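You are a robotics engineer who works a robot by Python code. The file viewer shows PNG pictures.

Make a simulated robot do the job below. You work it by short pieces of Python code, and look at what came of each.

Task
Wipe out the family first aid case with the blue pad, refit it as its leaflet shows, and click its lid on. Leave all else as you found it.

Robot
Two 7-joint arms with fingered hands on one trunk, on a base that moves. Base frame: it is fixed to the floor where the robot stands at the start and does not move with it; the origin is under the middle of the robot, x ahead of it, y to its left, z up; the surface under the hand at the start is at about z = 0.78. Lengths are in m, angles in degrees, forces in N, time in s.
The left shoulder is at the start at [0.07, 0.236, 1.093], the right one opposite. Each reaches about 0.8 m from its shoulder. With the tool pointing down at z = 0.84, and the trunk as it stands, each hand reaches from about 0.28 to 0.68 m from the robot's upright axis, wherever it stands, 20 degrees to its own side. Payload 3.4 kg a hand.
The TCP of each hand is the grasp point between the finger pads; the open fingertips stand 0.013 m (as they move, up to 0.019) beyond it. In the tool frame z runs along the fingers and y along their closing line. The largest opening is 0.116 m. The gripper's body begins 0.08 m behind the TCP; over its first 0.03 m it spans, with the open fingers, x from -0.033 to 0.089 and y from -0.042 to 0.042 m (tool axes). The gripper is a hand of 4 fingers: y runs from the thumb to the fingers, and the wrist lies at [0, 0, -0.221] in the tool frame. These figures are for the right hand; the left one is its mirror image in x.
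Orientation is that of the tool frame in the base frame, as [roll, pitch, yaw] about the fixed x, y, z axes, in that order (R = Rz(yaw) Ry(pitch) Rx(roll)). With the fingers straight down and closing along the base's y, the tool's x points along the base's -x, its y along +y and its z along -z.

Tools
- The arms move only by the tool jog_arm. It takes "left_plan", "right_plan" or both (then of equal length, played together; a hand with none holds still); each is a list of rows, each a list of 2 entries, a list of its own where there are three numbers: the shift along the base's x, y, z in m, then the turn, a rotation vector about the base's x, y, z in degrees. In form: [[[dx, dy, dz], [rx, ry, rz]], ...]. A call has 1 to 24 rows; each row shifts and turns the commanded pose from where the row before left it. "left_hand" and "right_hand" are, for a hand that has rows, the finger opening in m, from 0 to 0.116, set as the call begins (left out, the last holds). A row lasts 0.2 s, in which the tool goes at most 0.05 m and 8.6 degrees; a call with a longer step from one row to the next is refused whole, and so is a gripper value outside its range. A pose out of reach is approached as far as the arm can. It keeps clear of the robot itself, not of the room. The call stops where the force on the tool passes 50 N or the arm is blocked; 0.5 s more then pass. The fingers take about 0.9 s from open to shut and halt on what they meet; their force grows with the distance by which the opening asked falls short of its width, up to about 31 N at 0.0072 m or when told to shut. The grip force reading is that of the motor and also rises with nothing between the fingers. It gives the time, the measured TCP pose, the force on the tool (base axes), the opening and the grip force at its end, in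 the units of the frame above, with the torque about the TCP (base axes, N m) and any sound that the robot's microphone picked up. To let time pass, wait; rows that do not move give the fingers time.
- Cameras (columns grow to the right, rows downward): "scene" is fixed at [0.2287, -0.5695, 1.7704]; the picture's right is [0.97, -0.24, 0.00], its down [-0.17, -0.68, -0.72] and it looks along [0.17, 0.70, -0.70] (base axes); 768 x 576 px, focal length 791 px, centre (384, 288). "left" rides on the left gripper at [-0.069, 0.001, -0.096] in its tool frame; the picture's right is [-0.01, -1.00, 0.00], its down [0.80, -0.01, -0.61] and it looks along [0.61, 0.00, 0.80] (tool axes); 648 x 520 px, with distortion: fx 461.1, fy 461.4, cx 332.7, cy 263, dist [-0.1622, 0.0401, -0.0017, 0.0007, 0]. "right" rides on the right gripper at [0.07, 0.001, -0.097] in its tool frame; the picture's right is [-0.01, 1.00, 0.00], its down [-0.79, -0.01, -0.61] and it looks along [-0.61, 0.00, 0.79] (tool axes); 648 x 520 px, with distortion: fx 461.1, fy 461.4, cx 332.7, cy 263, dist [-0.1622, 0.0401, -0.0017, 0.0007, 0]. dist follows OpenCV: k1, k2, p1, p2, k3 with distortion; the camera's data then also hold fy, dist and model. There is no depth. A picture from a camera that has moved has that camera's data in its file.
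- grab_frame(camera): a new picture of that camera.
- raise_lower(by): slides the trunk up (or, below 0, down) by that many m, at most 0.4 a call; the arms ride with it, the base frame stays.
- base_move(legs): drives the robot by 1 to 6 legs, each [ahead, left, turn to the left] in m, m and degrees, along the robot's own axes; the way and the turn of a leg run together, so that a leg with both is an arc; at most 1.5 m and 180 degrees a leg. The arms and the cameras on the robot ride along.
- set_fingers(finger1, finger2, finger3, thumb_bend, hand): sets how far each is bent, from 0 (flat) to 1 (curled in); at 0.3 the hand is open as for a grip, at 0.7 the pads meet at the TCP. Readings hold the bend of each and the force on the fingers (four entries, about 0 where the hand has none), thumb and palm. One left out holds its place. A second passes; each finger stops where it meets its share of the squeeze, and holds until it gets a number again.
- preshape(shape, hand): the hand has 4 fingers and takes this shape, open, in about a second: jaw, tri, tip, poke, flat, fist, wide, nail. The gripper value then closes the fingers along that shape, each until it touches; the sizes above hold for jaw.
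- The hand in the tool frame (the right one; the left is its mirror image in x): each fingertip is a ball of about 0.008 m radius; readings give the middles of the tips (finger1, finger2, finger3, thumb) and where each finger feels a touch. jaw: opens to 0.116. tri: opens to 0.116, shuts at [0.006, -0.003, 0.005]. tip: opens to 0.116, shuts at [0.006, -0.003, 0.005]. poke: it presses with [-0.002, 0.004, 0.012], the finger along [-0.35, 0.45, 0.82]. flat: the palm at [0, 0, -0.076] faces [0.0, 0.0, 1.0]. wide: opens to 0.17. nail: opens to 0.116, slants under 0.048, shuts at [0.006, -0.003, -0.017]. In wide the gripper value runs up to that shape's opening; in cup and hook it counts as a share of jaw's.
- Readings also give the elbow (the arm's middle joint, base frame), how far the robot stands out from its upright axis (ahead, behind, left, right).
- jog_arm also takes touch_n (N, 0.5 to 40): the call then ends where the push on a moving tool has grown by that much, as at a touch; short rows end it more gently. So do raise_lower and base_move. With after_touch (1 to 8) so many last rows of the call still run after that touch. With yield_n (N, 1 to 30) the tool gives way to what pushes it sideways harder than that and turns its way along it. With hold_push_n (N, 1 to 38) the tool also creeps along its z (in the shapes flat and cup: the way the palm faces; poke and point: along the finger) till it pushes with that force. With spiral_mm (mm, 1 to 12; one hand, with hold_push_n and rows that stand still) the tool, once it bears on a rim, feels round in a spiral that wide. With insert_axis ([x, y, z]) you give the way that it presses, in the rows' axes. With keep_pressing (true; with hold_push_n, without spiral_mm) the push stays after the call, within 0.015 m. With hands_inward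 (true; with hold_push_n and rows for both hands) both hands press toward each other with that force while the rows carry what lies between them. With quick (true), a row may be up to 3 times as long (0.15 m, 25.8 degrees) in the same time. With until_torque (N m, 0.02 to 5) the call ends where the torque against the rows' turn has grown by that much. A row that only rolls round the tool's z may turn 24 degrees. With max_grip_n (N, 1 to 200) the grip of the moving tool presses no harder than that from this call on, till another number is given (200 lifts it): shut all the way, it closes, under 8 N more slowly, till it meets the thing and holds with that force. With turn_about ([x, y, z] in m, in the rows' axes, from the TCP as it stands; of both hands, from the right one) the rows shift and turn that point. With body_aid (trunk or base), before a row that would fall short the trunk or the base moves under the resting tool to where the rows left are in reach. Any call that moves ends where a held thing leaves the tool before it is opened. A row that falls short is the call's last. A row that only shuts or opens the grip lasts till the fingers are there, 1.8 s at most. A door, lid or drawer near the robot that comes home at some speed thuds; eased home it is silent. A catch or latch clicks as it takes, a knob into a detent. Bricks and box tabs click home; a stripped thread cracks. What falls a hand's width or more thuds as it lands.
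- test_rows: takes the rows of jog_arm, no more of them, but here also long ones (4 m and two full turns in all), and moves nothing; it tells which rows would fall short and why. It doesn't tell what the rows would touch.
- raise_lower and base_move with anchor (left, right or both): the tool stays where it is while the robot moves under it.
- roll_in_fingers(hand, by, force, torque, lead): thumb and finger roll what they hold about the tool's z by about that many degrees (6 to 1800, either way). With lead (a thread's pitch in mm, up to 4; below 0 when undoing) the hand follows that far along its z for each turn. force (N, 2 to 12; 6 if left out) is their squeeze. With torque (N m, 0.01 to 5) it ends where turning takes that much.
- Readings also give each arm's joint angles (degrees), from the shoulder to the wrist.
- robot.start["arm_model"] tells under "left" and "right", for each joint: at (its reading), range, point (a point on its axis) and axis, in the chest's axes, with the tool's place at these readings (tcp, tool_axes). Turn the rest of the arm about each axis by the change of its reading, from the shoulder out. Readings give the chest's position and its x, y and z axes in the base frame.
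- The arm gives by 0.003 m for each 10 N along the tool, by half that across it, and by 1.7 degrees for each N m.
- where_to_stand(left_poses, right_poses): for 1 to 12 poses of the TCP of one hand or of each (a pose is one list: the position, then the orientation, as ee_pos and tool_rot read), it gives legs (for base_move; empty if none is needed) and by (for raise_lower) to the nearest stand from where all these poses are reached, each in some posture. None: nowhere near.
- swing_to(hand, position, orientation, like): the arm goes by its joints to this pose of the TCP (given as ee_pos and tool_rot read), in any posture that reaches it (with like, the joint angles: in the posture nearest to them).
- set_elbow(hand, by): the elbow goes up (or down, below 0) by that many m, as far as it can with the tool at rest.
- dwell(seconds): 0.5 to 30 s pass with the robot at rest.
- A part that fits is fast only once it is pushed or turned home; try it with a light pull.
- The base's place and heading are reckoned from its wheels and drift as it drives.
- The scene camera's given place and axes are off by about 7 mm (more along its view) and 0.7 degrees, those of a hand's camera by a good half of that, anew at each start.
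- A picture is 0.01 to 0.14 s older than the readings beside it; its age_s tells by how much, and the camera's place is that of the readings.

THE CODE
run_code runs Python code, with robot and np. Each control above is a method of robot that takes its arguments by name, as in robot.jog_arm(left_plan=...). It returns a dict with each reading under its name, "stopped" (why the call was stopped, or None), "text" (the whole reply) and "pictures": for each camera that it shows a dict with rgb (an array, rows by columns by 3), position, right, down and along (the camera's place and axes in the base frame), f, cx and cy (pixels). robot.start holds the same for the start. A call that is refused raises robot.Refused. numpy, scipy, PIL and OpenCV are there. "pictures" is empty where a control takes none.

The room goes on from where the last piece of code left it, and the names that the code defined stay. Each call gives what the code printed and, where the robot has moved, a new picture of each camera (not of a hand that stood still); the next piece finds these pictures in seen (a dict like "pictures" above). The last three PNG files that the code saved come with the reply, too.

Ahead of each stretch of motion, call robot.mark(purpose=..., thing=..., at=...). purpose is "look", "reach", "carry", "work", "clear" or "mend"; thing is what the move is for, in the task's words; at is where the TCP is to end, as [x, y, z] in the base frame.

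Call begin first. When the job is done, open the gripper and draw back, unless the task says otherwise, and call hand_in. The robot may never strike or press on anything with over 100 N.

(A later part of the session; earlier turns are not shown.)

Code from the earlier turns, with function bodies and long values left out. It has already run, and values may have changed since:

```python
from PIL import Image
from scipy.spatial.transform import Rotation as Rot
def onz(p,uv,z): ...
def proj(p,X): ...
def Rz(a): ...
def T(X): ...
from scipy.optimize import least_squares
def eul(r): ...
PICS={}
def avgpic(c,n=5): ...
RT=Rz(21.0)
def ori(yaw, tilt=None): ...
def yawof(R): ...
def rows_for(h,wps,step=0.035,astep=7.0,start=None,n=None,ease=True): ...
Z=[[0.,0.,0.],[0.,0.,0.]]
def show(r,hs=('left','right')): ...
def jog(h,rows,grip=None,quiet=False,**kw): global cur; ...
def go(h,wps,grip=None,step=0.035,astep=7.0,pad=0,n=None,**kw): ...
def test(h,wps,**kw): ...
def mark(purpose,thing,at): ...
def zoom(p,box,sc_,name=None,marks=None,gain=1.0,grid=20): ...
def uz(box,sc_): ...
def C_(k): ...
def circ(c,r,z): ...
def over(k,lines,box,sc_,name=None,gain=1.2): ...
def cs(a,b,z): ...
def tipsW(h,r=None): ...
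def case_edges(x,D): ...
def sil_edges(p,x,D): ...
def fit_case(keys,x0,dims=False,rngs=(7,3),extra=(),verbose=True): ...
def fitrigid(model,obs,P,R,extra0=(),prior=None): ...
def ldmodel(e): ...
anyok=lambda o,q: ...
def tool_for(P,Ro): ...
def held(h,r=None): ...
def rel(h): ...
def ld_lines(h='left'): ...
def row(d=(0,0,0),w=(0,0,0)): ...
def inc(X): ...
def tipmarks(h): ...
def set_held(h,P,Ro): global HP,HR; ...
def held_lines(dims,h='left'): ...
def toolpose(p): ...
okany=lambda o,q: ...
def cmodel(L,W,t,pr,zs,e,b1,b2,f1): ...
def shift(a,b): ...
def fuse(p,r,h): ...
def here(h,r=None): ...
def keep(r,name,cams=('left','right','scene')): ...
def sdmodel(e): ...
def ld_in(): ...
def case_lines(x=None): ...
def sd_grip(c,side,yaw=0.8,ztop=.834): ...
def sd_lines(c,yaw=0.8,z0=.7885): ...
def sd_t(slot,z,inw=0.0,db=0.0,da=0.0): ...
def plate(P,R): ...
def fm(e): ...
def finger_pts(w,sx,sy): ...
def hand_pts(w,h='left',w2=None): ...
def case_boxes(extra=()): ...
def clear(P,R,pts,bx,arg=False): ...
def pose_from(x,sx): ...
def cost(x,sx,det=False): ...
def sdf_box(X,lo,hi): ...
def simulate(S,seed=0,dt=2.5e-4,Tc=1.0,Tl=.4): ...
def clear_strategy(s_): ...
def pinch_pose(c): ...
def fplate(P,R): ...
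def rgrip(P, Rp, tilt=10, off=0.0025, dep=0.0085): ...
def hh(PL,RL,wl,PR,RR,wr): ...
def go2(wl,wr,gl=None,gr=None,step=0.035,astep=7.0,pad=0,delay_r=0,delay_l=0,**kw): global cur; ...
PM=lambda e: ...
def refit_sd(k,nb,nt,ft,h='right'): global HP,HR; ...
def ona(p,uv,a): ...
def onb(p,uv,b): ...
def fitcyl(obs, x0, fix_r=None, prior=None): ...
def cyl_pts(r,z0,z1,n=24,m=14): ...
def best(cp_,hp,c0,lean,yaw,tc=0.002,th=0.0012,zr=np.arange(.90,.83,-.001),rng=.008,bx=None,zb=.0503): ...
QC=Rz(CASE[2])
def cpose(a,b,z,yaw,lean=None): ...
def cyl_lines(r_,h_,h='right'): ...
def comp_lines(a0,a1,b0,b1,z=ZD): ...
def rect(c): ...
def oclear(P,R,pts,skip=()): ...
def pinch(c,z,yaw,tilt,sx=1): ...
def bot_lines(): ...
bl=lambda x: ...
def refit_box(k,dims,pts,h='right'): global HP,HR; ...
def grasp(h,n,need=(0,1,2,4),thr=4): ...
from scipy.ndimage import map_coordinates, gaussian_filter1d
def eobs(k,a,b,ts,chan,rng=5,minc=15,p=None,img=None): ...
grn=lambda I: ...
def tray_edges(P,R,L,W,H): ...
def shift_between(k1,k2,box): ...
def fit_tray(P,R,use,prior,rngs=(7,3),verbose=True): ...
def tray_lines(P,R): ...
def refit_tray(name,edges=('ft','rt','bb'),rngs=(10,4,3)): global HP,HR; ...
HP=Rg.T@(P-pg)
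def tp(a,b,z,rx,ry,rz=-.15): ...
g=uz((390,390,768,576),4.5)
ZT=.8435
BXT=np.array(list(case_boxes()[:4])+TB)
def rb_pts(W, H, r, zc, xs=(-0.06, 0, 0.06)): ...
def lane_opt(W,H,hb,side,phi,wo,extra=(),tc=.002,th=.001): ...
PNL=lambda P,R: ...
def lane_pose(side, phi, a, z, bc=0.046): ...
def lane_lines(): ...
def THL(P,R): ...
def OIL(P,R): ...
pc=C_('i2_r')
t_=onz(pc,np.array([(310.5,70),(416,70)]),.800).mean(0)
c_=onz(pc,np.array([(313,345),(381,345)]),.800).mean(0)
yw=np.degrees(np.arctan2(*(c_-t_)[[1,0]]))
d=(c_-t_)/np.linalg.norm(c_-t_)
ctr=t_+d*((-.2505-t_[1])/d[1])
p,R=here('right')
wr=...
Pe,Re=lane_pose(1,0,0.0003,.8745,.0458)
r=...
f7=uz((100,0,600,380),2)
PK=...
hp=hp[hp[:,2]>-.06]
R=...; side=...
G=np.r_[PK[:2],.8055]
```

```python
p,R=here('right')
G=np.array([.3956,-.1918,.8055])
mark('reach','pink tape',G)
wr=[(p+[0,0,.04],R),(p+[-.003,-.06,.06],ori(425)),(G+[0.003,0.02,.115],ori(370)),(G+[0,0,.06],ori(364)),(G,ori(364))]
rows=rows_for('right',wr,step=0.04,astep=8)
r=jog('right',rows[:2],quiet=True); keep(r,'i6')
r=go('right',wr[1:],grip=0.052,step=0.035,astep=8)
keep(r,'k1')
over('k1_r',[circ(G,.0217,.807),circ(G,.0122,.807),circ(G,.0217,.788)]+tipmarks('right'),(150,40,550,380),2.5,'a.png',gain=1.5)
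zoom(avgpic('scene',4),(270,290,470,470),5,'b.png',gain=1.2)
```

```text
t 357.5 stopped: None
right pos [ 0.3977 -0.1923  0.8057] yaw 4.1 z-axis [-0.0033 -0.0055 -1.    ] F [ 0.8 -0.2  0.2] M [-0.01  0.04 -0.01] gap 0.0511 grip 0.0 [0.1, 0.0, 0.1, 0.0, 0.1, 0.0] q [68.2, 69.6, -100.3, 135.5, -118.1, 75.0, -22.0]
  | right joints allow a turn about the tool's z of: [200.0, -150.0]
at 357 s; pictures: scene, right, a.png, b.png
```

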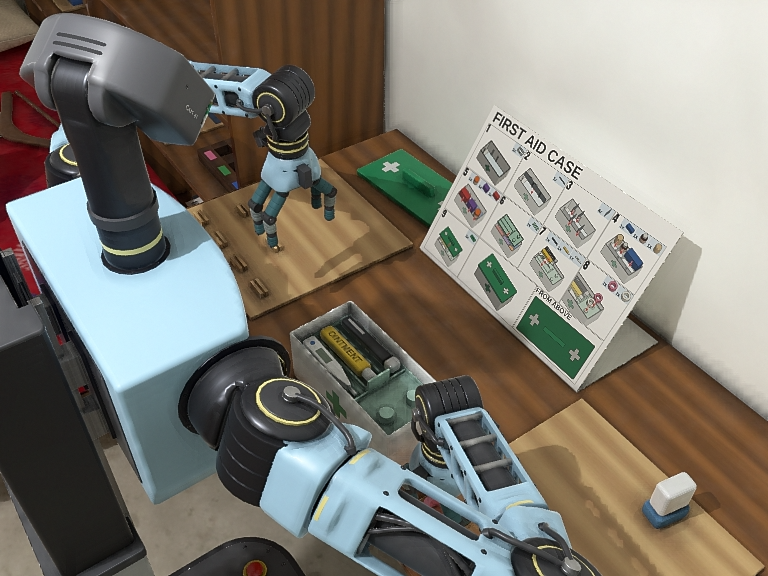

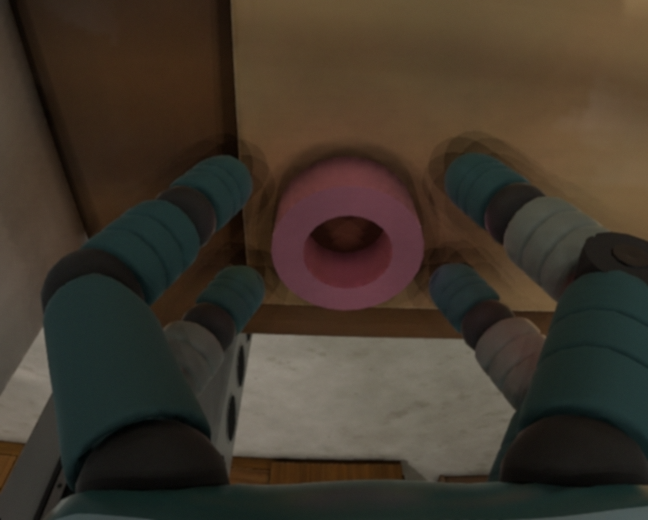

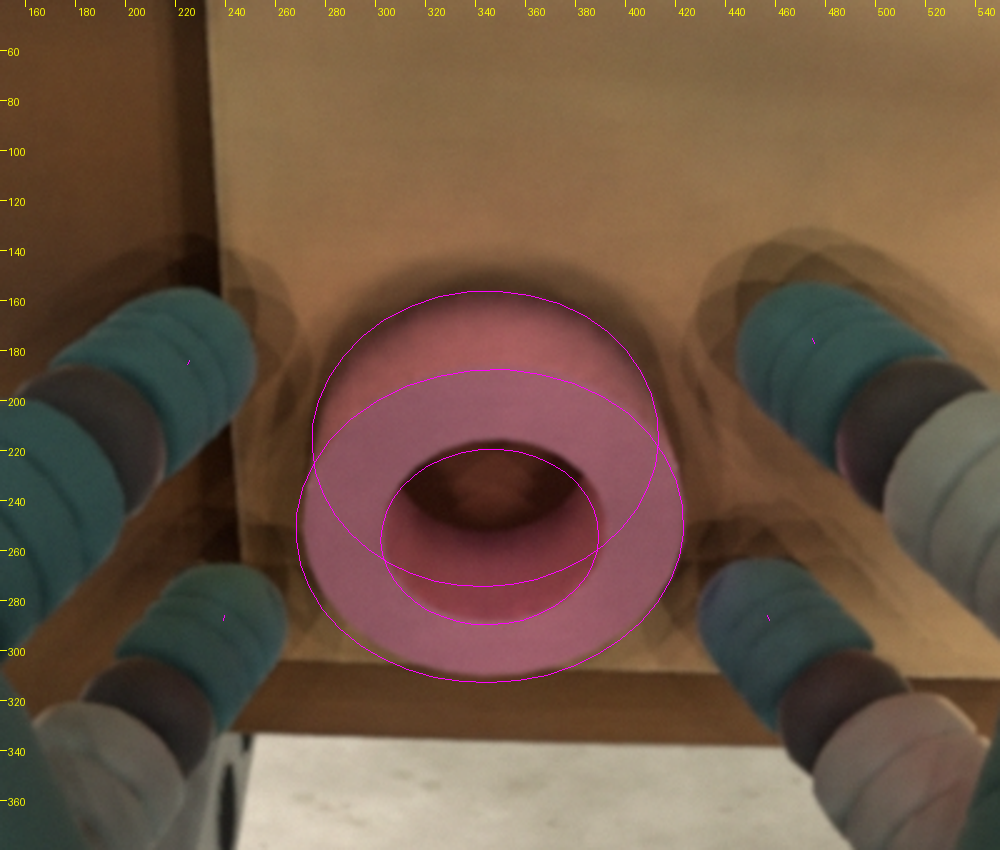

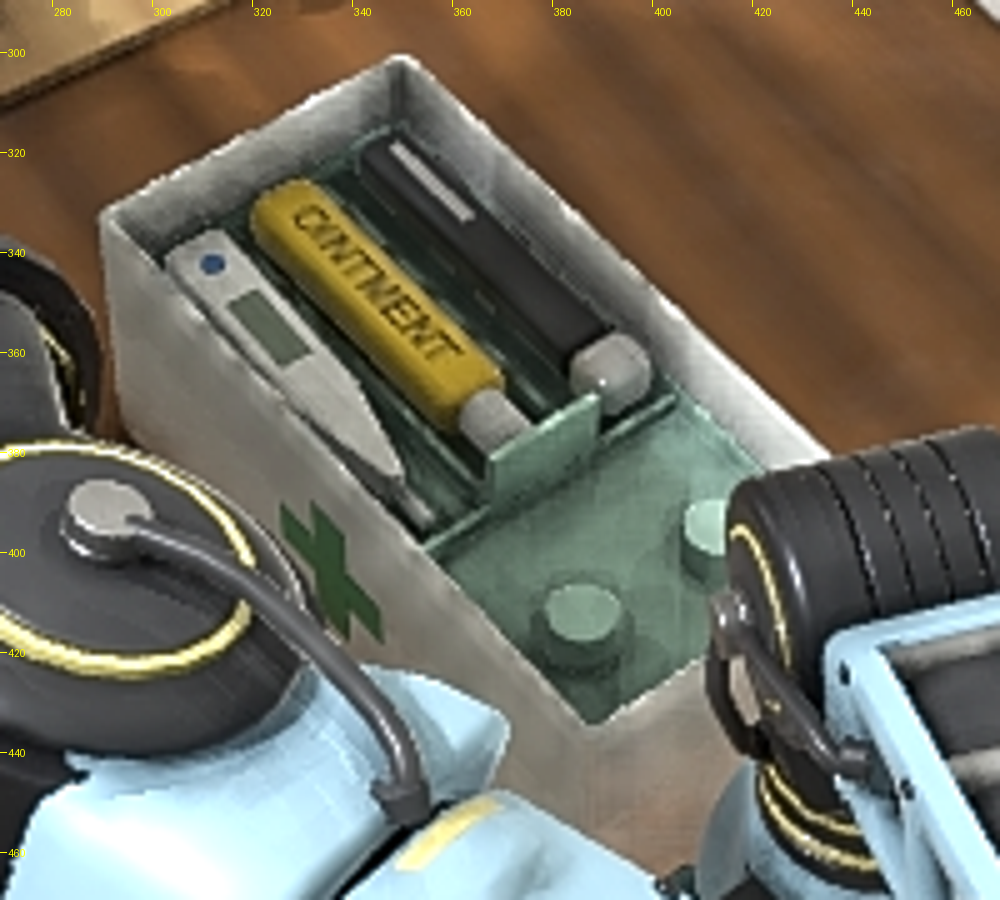

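```python
r=jog('right',[row((-.0013,0,0)),Z],grip=0.0,max_grip_n=12,quiet=True)
for i in range(3):
    if min(np.array(r['right_finger forces'])[[0,1,2,4]])>=5: break
    r=jog('right',[Z]*2,quiet=True)
show(r,('right',)); print(r['right_touch'])
keep(r,'k2')
def ring_fit(k,P,R,chan,rng=6,r_in=.0124,r_out=.0214,verbose=True):
    # top face of the ring: hole edge all round, outer edge on the far side; P is the middle of the top face
    p=C_(k); I=chan(PICS[k]['rgb'].astype(float))
    for it in range(2):
        obs=[]
        for r_,angs in ((r_in,np.r_[-75:76:10]),(r_out,np.r_[150:211:6])):
            for t in np.radians(angs):
                e=np.array([np.cos(t),np.sin(t),0]); uv=proj(p,P+R@e*r_); d=proj(p,P+R@(e*r_+np.cross([0,0,1],e)*.0005))-uv; d/=np.linalg.norm(d); n=np.array([-d[1],d[0]])
                s=np.arange(-rng-2,rng+2.01,.2); pr=np.mean([map_coordinates(I,[(uv+d*j)[1]+n[1]*s,(uv+d*j)[0]+n[0]*s],order=1) for j in (-1,0,1)],0)
                g_=np.abs(gaussian_filter1d(pr,3,order=1)); g_[:10]=0; g_[-10:]=0; i=g_.argmax()
                if 12<i<len(s)-13: obs.append((e*r_,uv+n*s[i],n))
        rr=least_squares(lambda y:np.r_[[(proj(p,P+R@(y*1e-3+X))-uv)@n for X,uv,n in obs],y/[3,3,.05]],np.zeros(3),loss='soft_l1',f_scale=.5); P=P+R@rr.x*1e-3
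    if verbose: print(len(obs),np.abs(rr.fun).mean().round(2),P.round(4))
    return P
lum=lambda I:I.mean(2)
Pk=ring_fit('k2_r',np.array([.396,-.1922,.806]),Rz(4),lum)
q=PICS['k2_r']; pg,Rg=T(q['ee']),RT.T@eul(q['rot']); HP=Rg.T@(Pk-pg); HR=Rg.T@Rz(yawof(Rg)); print(HP)
def peg_pose(side,zb,pa,pb,lean=(-4,-3)):
    Ro=QC@Rot.from_rotvec(np.radians([lean[0],lean[1]*side,0])).as_matrix()
    zc=(zb+.8621)/2; return tool_for(cs(pa,pb,zc)+Ro[:,2]*(.018-(zc-zb)),Ro)
Pe,Re=peg_pose(1,.855,.0258,-.0772)
p,R=here('right')
mark('carry','pink tape',Pe)
wr=[(p+[0,0,.06],R),(p+[.008,.02,.108],R),(Pe+[-.008,-.03,.048],Re),(Pe+[0,0,.028],Re)]
r=go('right',wr,step=0.035)
keep(r,'k3'); rel('right')
def ring_lines(P,R): return [P+circ((0,0),r_,z)@R.T for r_,z in ((.0214,0),(.0124,0),(.0124,-.018))]
pegs=lambda:[circ(cs(sa*.0253+.0005,-.0772,0),.0103,.8621) for sa in (1,-1)]
over('k3_r',ring_lines(*held('right'))+pegs()+case_lines()[:8],(150,0,550,380),2.5,'a.png',gain=1.6)
over('k3_l',ring_lines(*held('right'))+pegs(),(230,370,400,490),6,'c.png',gain=1.3)
```

```text
t 360.5 stopped: None
right pos [ 0.3961 -0.1915  0.8058] yaw 4.1 z-axis [-0.0027 -0.0064 -1.    ] F [ 0.1  0.8 -0.6] M [ 0.04  0.   -0.01] gap 0.0204 grip 8.1 [5.3, 9.6, 4.4, 0.1, 9.5, 0.1] q [68.1, 69.6, -100.3, 135.9, -118.3, 75.1, -21.6]
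  | right joints allow a turn about the tool's z of: [200.0, -150.0]
[[0.0158, 0.0142, 0.0064], [-0.0163, 0.0156, 0.0042], [-0.0167, -0.0119, 0.0052], [0.0152, -0.0131, 0.0047]]
26 0.47 [ 0.3944 -0.1929  0.806 ]
[-0.0017  0.0013 -0.0002]
t 363.6 stopped: None
right pos [ 0.4531 -0.0488  0.8999] yaw 4.0 z-axis [ 0.0571 -0.069  -0.996 ] F [-0.2  0.2 -0.5] M [ 0.01 -0.03  0.  ] gap 0.0192 grip 12.2 [9.8, 13.3, 11.9, 0.1, 13.9, 0.1] q [81.0, 33.7, -90.8, 121.8, -102.8, 93.0, -4.3]
  | right joints allow a turn about the tool's z of: [180.0, -170.0]
held in case axes [ 0.024  -0.077   0.9002] [-3.82 -3.18  0.04]
at 364 s; pictures: scene, right, a.png, c.png
```

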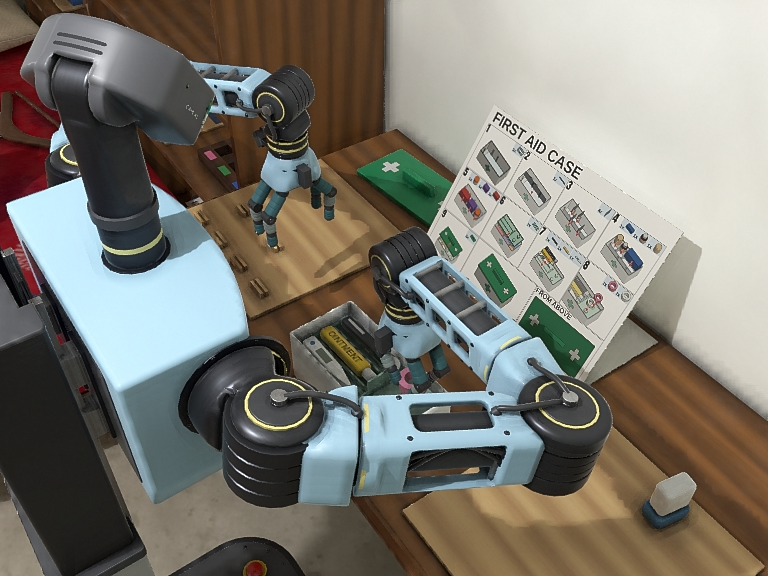

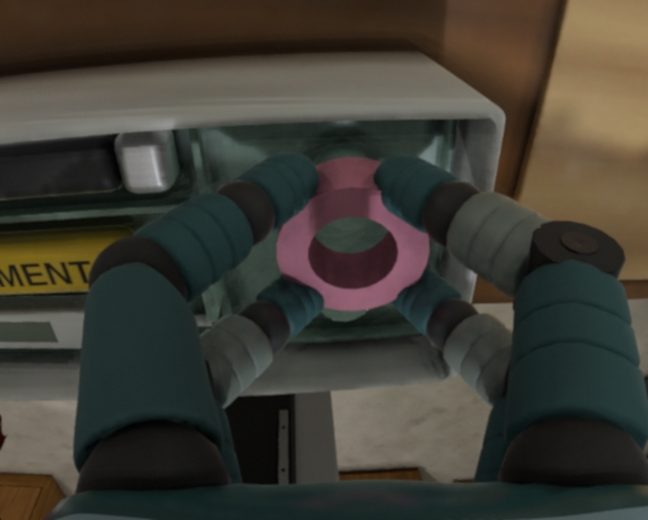

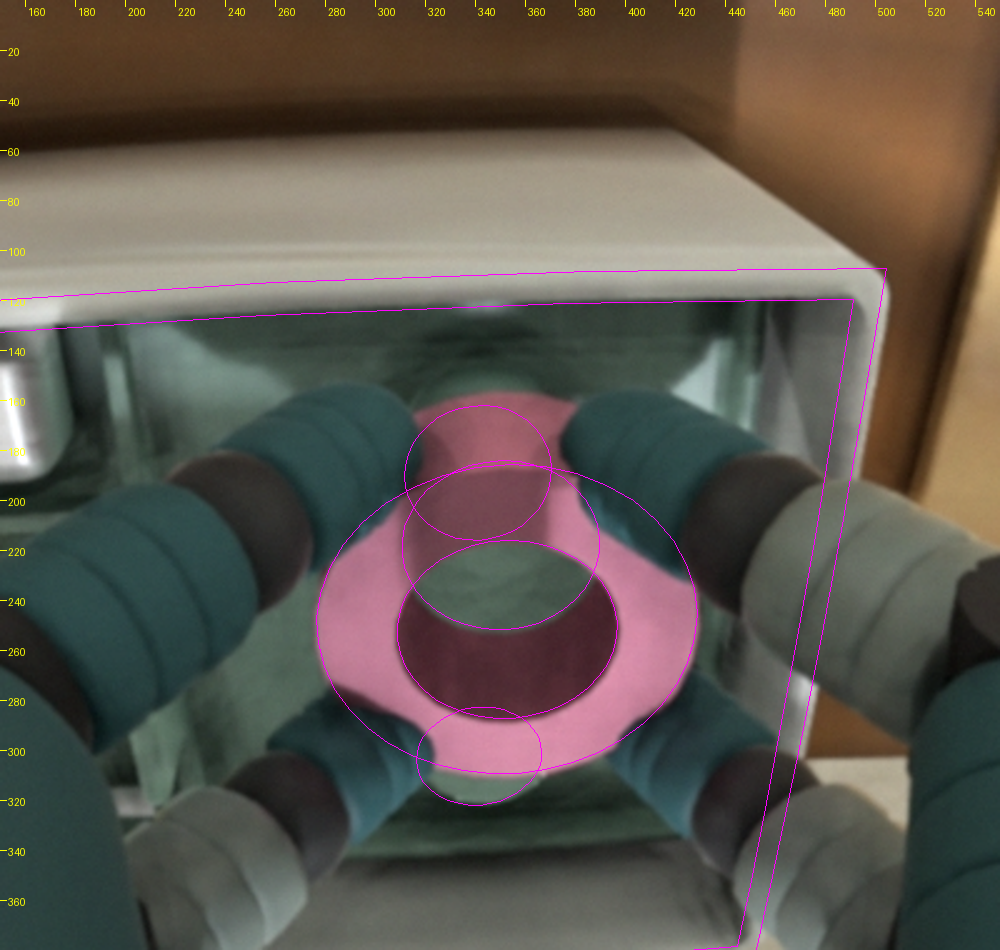

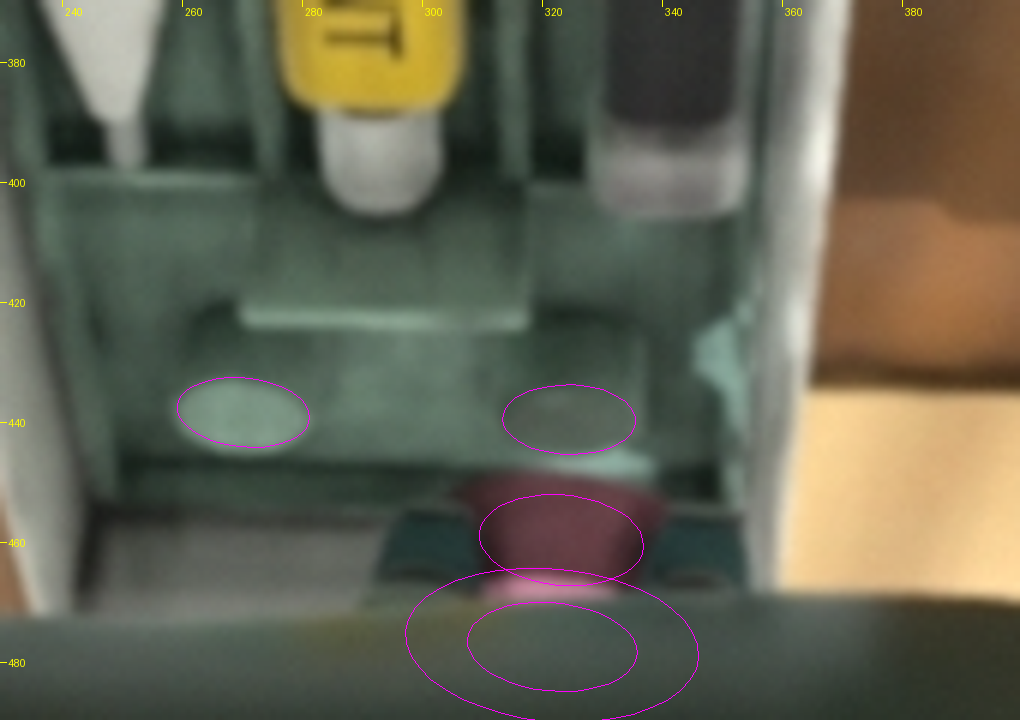

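```python
Pe,Re=peg_pose(1,.8555,.0258,-.0787)
r=go('right',[(Pe+[0,0,.012],Re),(Pe,Re)],step=0.007,touch_n=3)
keep(r,'k4'); rel('right'); print(inc(here('right')[0]),inc(Pe))
pegs=lambda:[circ(cs(sa*.0253+.0005,-.0785,0),.0103,.8621) for sa in (1,-1)]
side([zoom(PICS['k4_r'],(230,100,480,380),3.5,gain=1.8),over('k4_r',ring_lines(*held('right'))+pegs(),(230,100,480,380),3.5,gain=1.8)],'a.png')
```

```text
t 365.2 stopped: None
right pos [ 0.455  -0.0495  0.8738] yaw 4.1 z-axis [ 0.0537 -0.073  -0.9959] F [-0.4 -1.1 -0.2] M [ 0.03 -0.01  0.01] gap 0.0192 grip 12.1 [9.8, 13.3, 12.5, 0.1, 14.0, 0.0] q [78.5, 33.5, -93.3, 120.2, -106.4, 90.6, -5.0]
  | right joints allow a turn about the tool's z of: [190.0, -170.0]
held in case axes [ 0.0258 -0.0779  0.874 ] [-4.04 -2.97  0.11]
[ 0.0276 -0.0766  0.8738] [ 0.0268 -0.0764  0.8732]
Traceback (most recent call last):
  File "code161", line 5, in <module>
    side([zoom(PICS['k4_r'],(230,100,480,380),3.5,gain=1.8),over('k4_r',ring_lines(*held('right'))+pegs(),(230,100,480,380),3.5,gain=1.8)],'a.png')
    ~~~~^^^^^^^^^^^^^^^^^^^^^^^^^^^^^^^^^^^^^^^^^^^^^^^^^^^^^^^^^^^^^^^^^^^^^^^^^^^^^^^^^^^^^^^^^^^^^^^^^^^^^^^^^^^^^^^^^^^^^^^^^^^^^^^^^^^^^^^^^^^
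TypeError: 'int' object is not callable
at 365 s; pictures: scene, right
```

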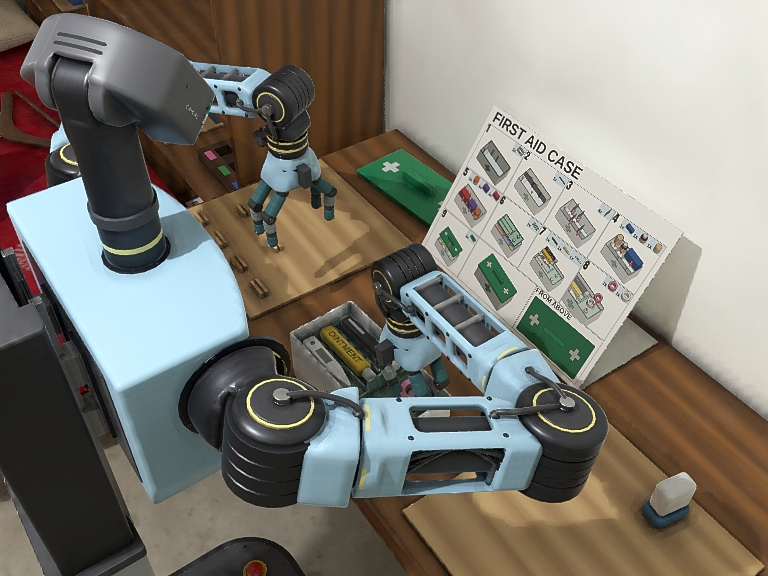

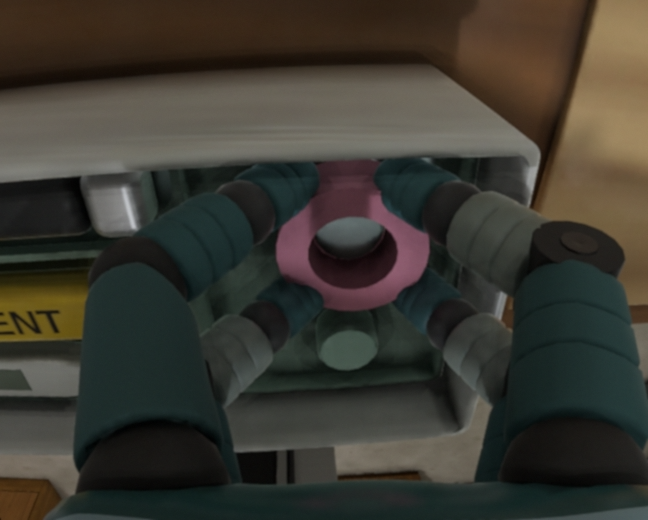

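```python
def side(ims,name):
    W=sum(i.width for i in ims); H=max(i.height for i in ims); o=Image.new('RGB',(W,H)); x=0
    for i in ims: o.paste(i,(x,0)); x+=i.width
    o.save(name)
mark('clear','pink tape',here('right')[0]+[0,0,.05])
r=jog('right',[Z]*3,grip=0.034)
keep(r,'k5')
pr=C_('k5_r'); fp=fitcyl([('k5_r',None,[(317,347),(348,371),(378,345),(326,364),(370,363)])],np.r_[cs(-.025,-.078,0)[:2],.0103,.8621],prior=(.8621,.00001)); print(inc(np.r_[fp[:2],0]))
side([zoom(PICS['k5_r'],(230,100,480,380),3.5,gain=1.8),over('k5_r',ring_lines(cs(.0258,-.0785,ZT+.0205),QC)+pegs(),(230,100,480,380),3.5,gain=1.8)],'a.png')
```

```text
t 366.5 stopped: None
right pos [ 0.455  -0.0496  0.8738] yaw 4.0 z-axis [ 0.0539 -0.0729 -0.9959] F [-0.4  0.6  0.2] M [-0.01  0.03  0.01] gap 0.0352 grip 0.0 [0.0, 0.0, 0.0, 0.0, 0.1, 0.0] q [78.5, 33.6, -93.3, 120.2, -106.4, 90.6, -5.0]
  | right joints allow a turn about the tool's z of: [190.0, -170.0]
[ 0.4036 -0.0549  0.0113  0.8621] [ 0.3  0.2 -0.2 -0.5  0.2  0. ]
[-0.0241 -0.0784  0.    ]
at 367 s; pictures: scene, right, a.png
```

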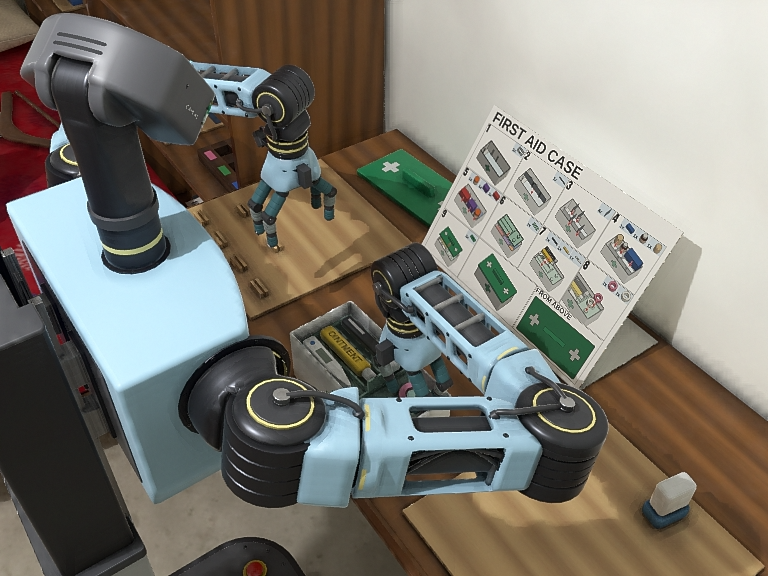

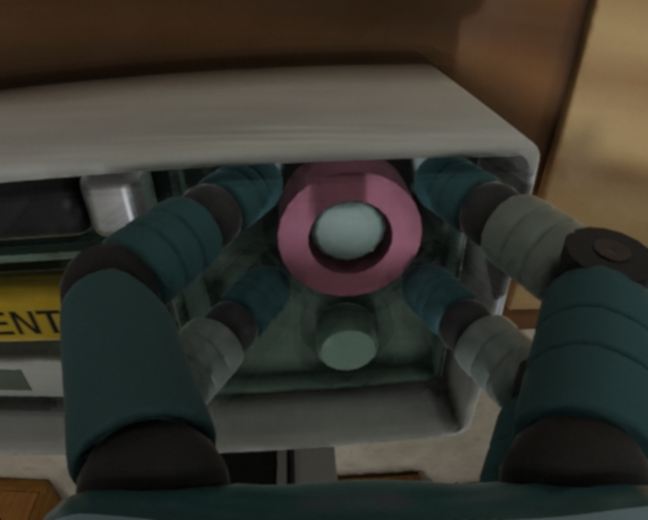

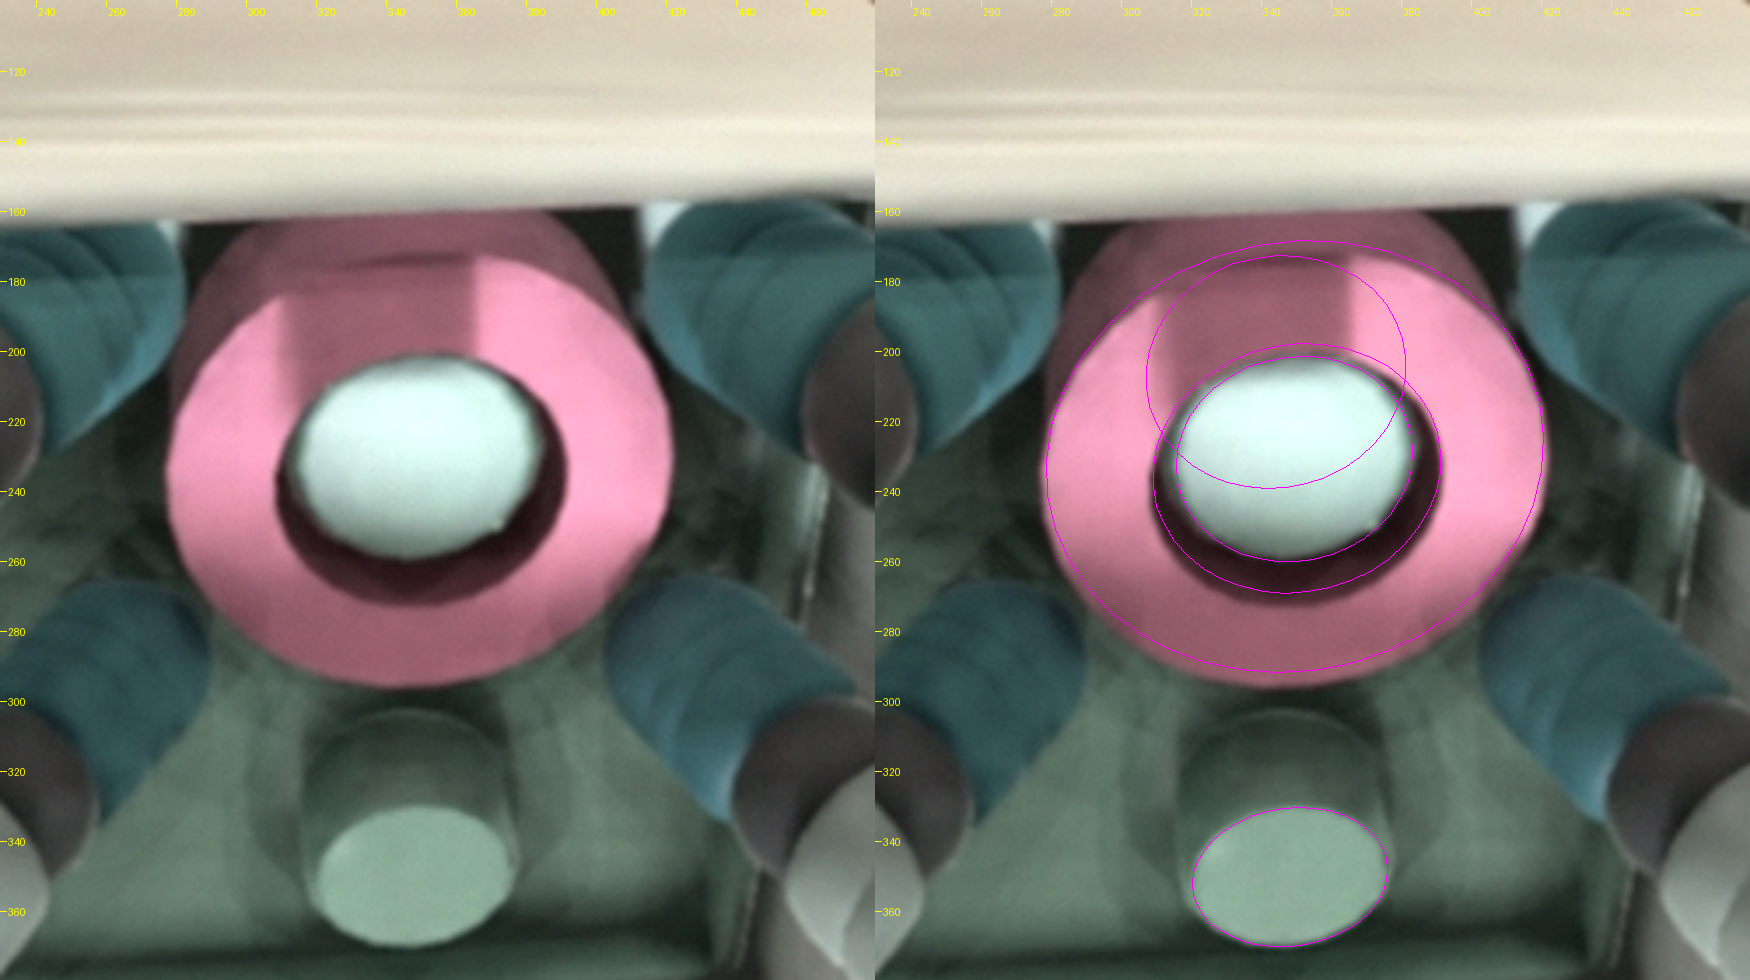

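```python
p,R=here('right')
G=np.array([.3945,-.4748,.8055])
mark('reach','white tape',G)
wr=[(p+[-.002,.003,.035],R),(p+[-.01,-.06,.055],R),(G+[0.005,0.07,.09],ori(355)),(G+[0,0.003,.04],ori(352)),(G,ori(352))]
test('right',wr,step=.04)
rows=rows_for('right',wr,step=0.04,astep=8)
r=jog('right',rows[:2],quiet=True)
r=go('right',wr[1:],grip=0.052,step=0.04,astep=8)
keep(r,'w1')
Pw=ring_fit('w1_r',np.r_[G[:2],.806],Rz(-8),lum,rng=8)
over('w1_r',ring_lines(Pw,np.eye(3))+[circ(Pw,.0214,.788)]+tipmarks('right'),(150,40,550,380),2.5,'a.png',gain=1.5)
zoom(avgpic('scene',4),(270,290,470,470),5,'b.png',gain=1.2)
```

```text
14 every row is in reach
right fingertips at the last pose, as now bent (base frame): [[0.561, -0.323, 0.801], [0.524, -0.33, 0.801], [0.512, -0.281, 0.8], [0.549, -0.273, 0.8]]
t 371.2 stopped: None
right pos [ 0.3938 -0.4731  0.8052] yaw 351.9 z-axis [-0.0027 -0.006  -1.    ] F [ 0.1  0.5 -0.5] M [ 0.01  0.01 -0.02] gap 0.0519 grip 0.1 [0.0, 0.1, 0.0, 0.0, 0.0, 0.0] q [71.4, 105.2, -101.3, 111.9, -97.2, 61.1, -72.3]
  | right joints allow a turn about the tool's z of: [240.0, -100.0]
27 0.26 [ 0.3951 -0.4745  0.806 ]
at 371 s; pictures: scene, right, a.png, b.png
```

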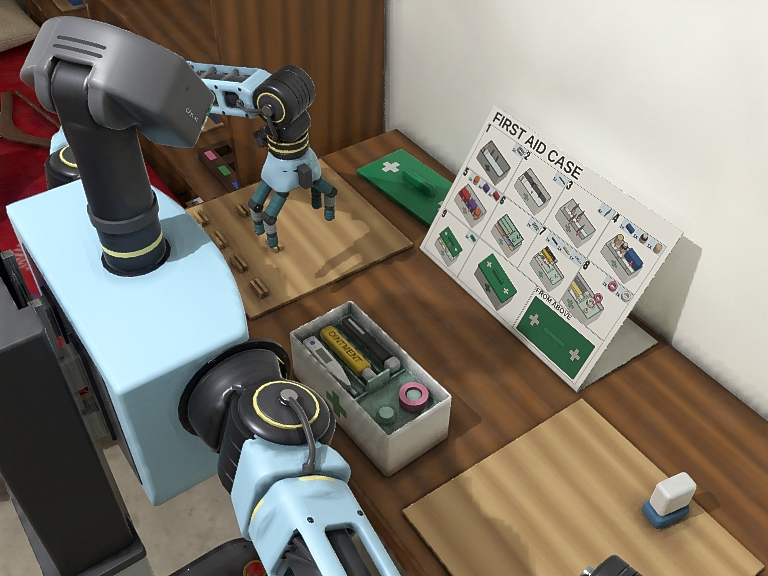

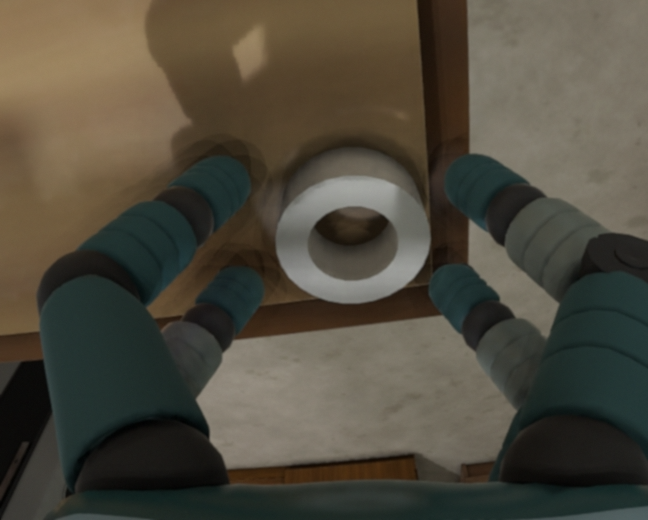

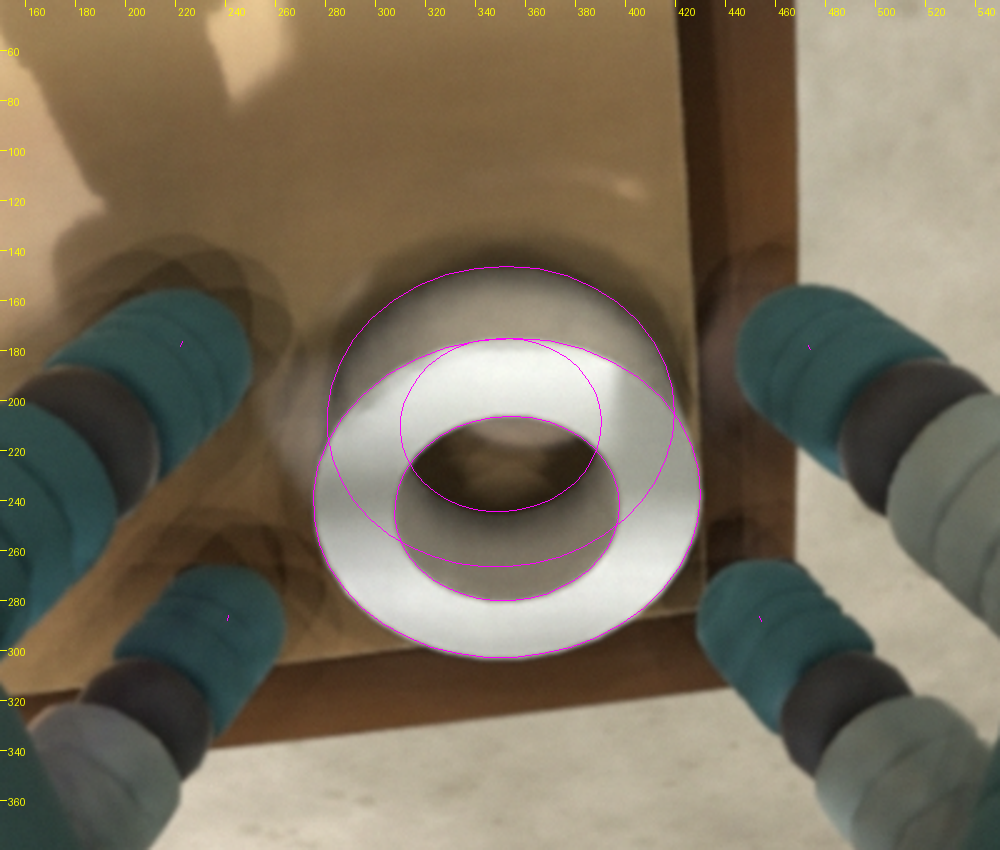

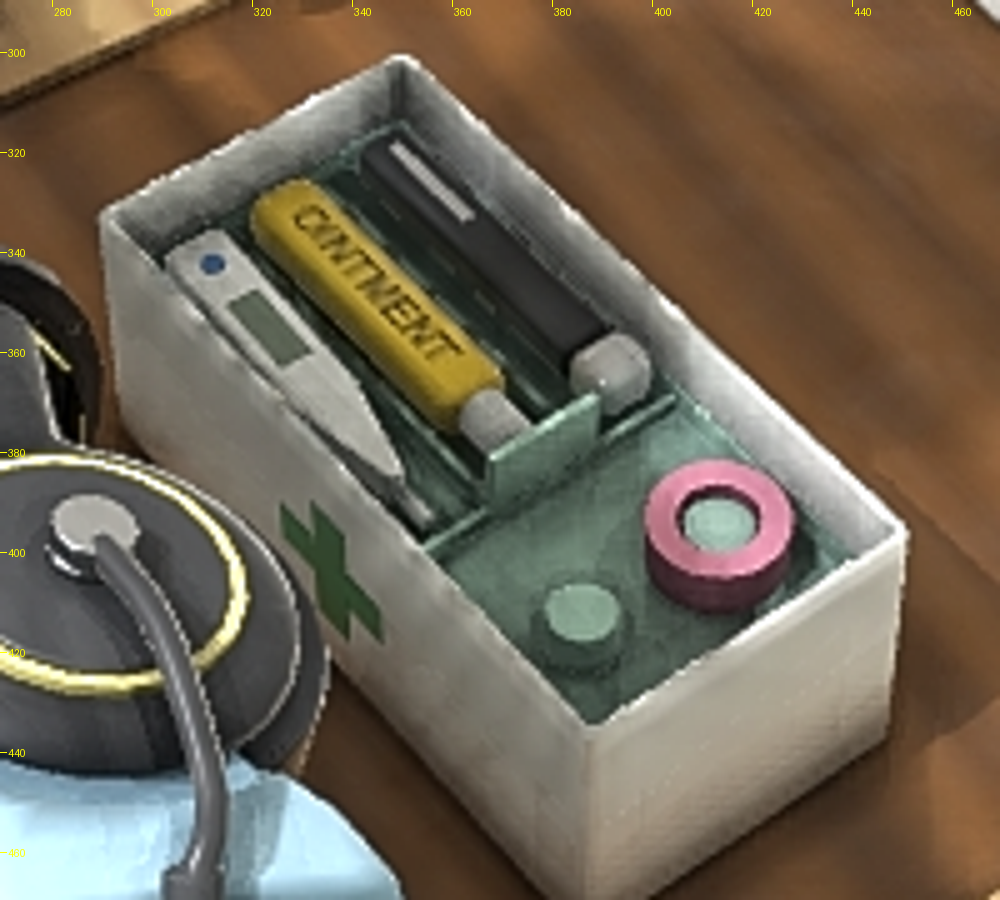

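```python
import inspect
print(here('right')[0],here('left')[0])
print(Pw)
print([k for k in PICS][-20:])
```

```text
[ 0.3938 -0.4731  0.8052] [0.4404 0.2594 0.9855]
[ 0.3951 -0.4745  0.806 ]
['i6_r', 'i6_s', 'k1_l', 'k1_r', 'k1_s', 'k2_l', 'k2_r', 'k2_s', 'k3_l', 'k3_r', 'k3_s', 'k4_l', 'k4_r', 'k4_s', 'k5_l', 'k5_r', 'k5_s', 'w1_l', 'w1_r', 'w1_s']
at 371 s; pictures: none, as the robot has not moved
```

```python
mark('reach','white tape',[0.3951,-0.4745,0.8052])
r=jog('right',[row([0.0013,-0.0014,0]),Z],grip=0.0,max_grip_n=12)
print(r['text'][:1500])
```

```text
t 372.2 stopped: None
right pos [ 0.3957 -0.474   0.8057] yaw 352.0 z-axis [-0.0032 -0.0052 -1.    ] F [ 0.8  0.4 -0.3] M [-0.01  0.01 -0.02] gap 0.0297 grip 0.1 [0.1, 0.0, 0.0, 0.0, 0.1, 0.0] q [71.4, 104.9, -101.2, 111.5, -97.0, 61.3, -72.5]
  | right joints allow a turn about the tool's z of: [240.0, -100.0]
t: 372.2
left_ee_pos: [0.3185, 0.4, 0.9857]
left_tool_rot: [-180.0, 0.0, -65.4]
left_ft_force: [0.3, 0.8, 0.5]
left_torque: [-0.03, 0.01, -0.02]
left_finger_gap: 0.0894
left_finger_force: 0.1
left_shape: tip
left_bend: [0.39, 0.39, 0.39, 0.39]
left_finger forces: [0.0, 0.1, 0.0, 0.1, 0.1, 0.0]
left_fingertips: [[-0.0192, 0.0523, 0.0041], [0.0192, 0.0534, 0.0054], [0.0195, -0.0521, 0.0036], [-0.0191, -0.0534, 0.0046]]
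left_joint angles: [79.5, 69.2, -70.7, 131.7, -86.6, 99.6, 64.3]
left_elbow: [0.0683, 0.5671, 1.1565]
right_ee_pos: [0.5392, -0.3014, 0.8052]
right_tool_rot: [179.6, 0.1, 12.9]
right_ft_force: [0.6, 0.7, -0.3]
right_torque: [-0.01, 0.01, -0.02]
right_finger_gap: 0.0297
right_finger_force: 0.1
right_shape: jaw
right_bend: [0.6, 0.59, 0.59, 0.6]
right_finger forces: [0.1, 0.0, 0.0, 0.0, 0.1, 0.0]
right_fingertips: [[0.0188, 0.0226, 0.0043], [-0.0191, 0.0234, 0.0038], [-0.019, -0.0234, 0.005], [0.0187, -0.0215, 0.0046]]
right_joint angles: [71.4, 104.9, -101.2, 111.5, -97.0, 61.3, -72.5]
right_elbow: [0.2966, -0.4095, 1.1767]
right joints allow a turn about the tool's z of: [240.0, -100.0]
trunk travel left (down, up): [-0.678, 0.262]
robot x, y, heading: [0.0798, 0.0462, 22.7]
stands out: [0.429, 0.263, 0.548, 0.571]
chest position: [0.0768, 0.0499, 1.1679]
chest axes: [[0.9233, 0.3841, -0.0015], [-0.3841, 0.9233, 0.0006], [0.0016, 0.0, 1.0]]
at 372 s; pictures: scene, right
```

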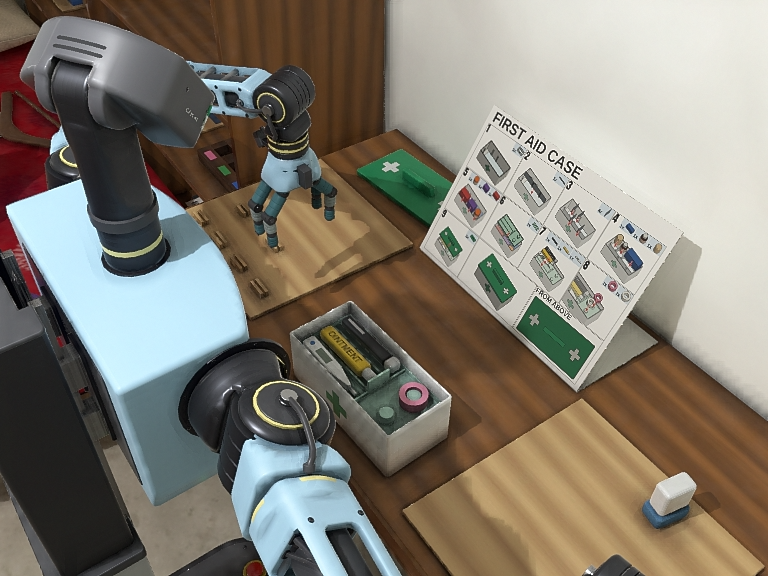

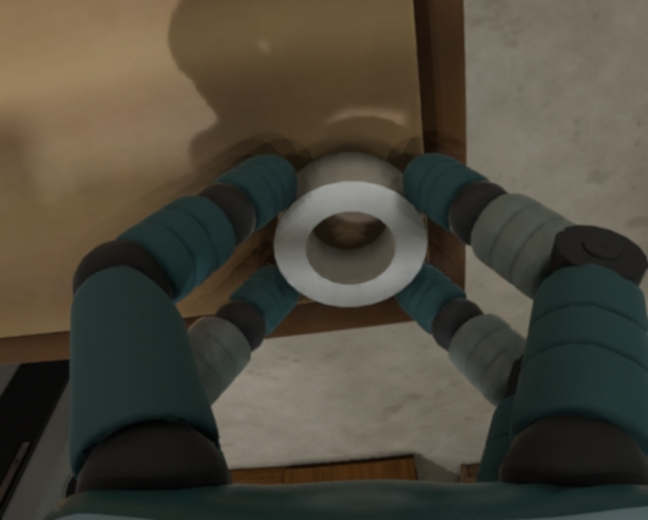

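```python
for i in range(4):
    r=jog('right',[Z]*4)
    ff=r['right_finger forces']
    if min(ff[0],ff[1],ff[2],ff[4])>=4.5: break
keep(r,'w2')
Pk=ring_fit('w2_r',Pw,Rz(-8),lum); print(Pk)
q=PICS['w2_r']; pg,Rg=T(q['ee']),RT.T@eul(q['rot'])
print('old HP',HP)
HP=Rg.T@(Pk-pg); HR=Rg.T@Rz(yawof(Rg)); print(HP)
over('w2_r',ring_lines(Pk,Rz(0)),(230,120,470,340),4,'a.png')
```

```text
t 373.4 stopped: None
right pos [ 0.3957 -0.474   0.8056] yaw 352.0 z-axis [-0.0032 -0.0051 -1.    ] F [ 0.1 -0.3 -1.1] M [ 0.02 -0.02 -0.03] gap 0.0231 grip 8.4 [7.5, 7.7, 5.9, 0.0, 8.6, 0.1] q [71.4, 104.9, -101.2, 111.5, -97.0, 61.3, -72.5]
  | right joints allow a turn about the tool's z of: [240.0, -100.0]
27 0.4 [ 0.3947 -0.4747  0.806 ]
[ 0.3947 -0.4747  0.806 ]
old HP [-0.0017  0.0013 -0.0002]
[-0.0009  0.0008 -0.0004]
at 373 s; pictures: scene, right, a.png
```

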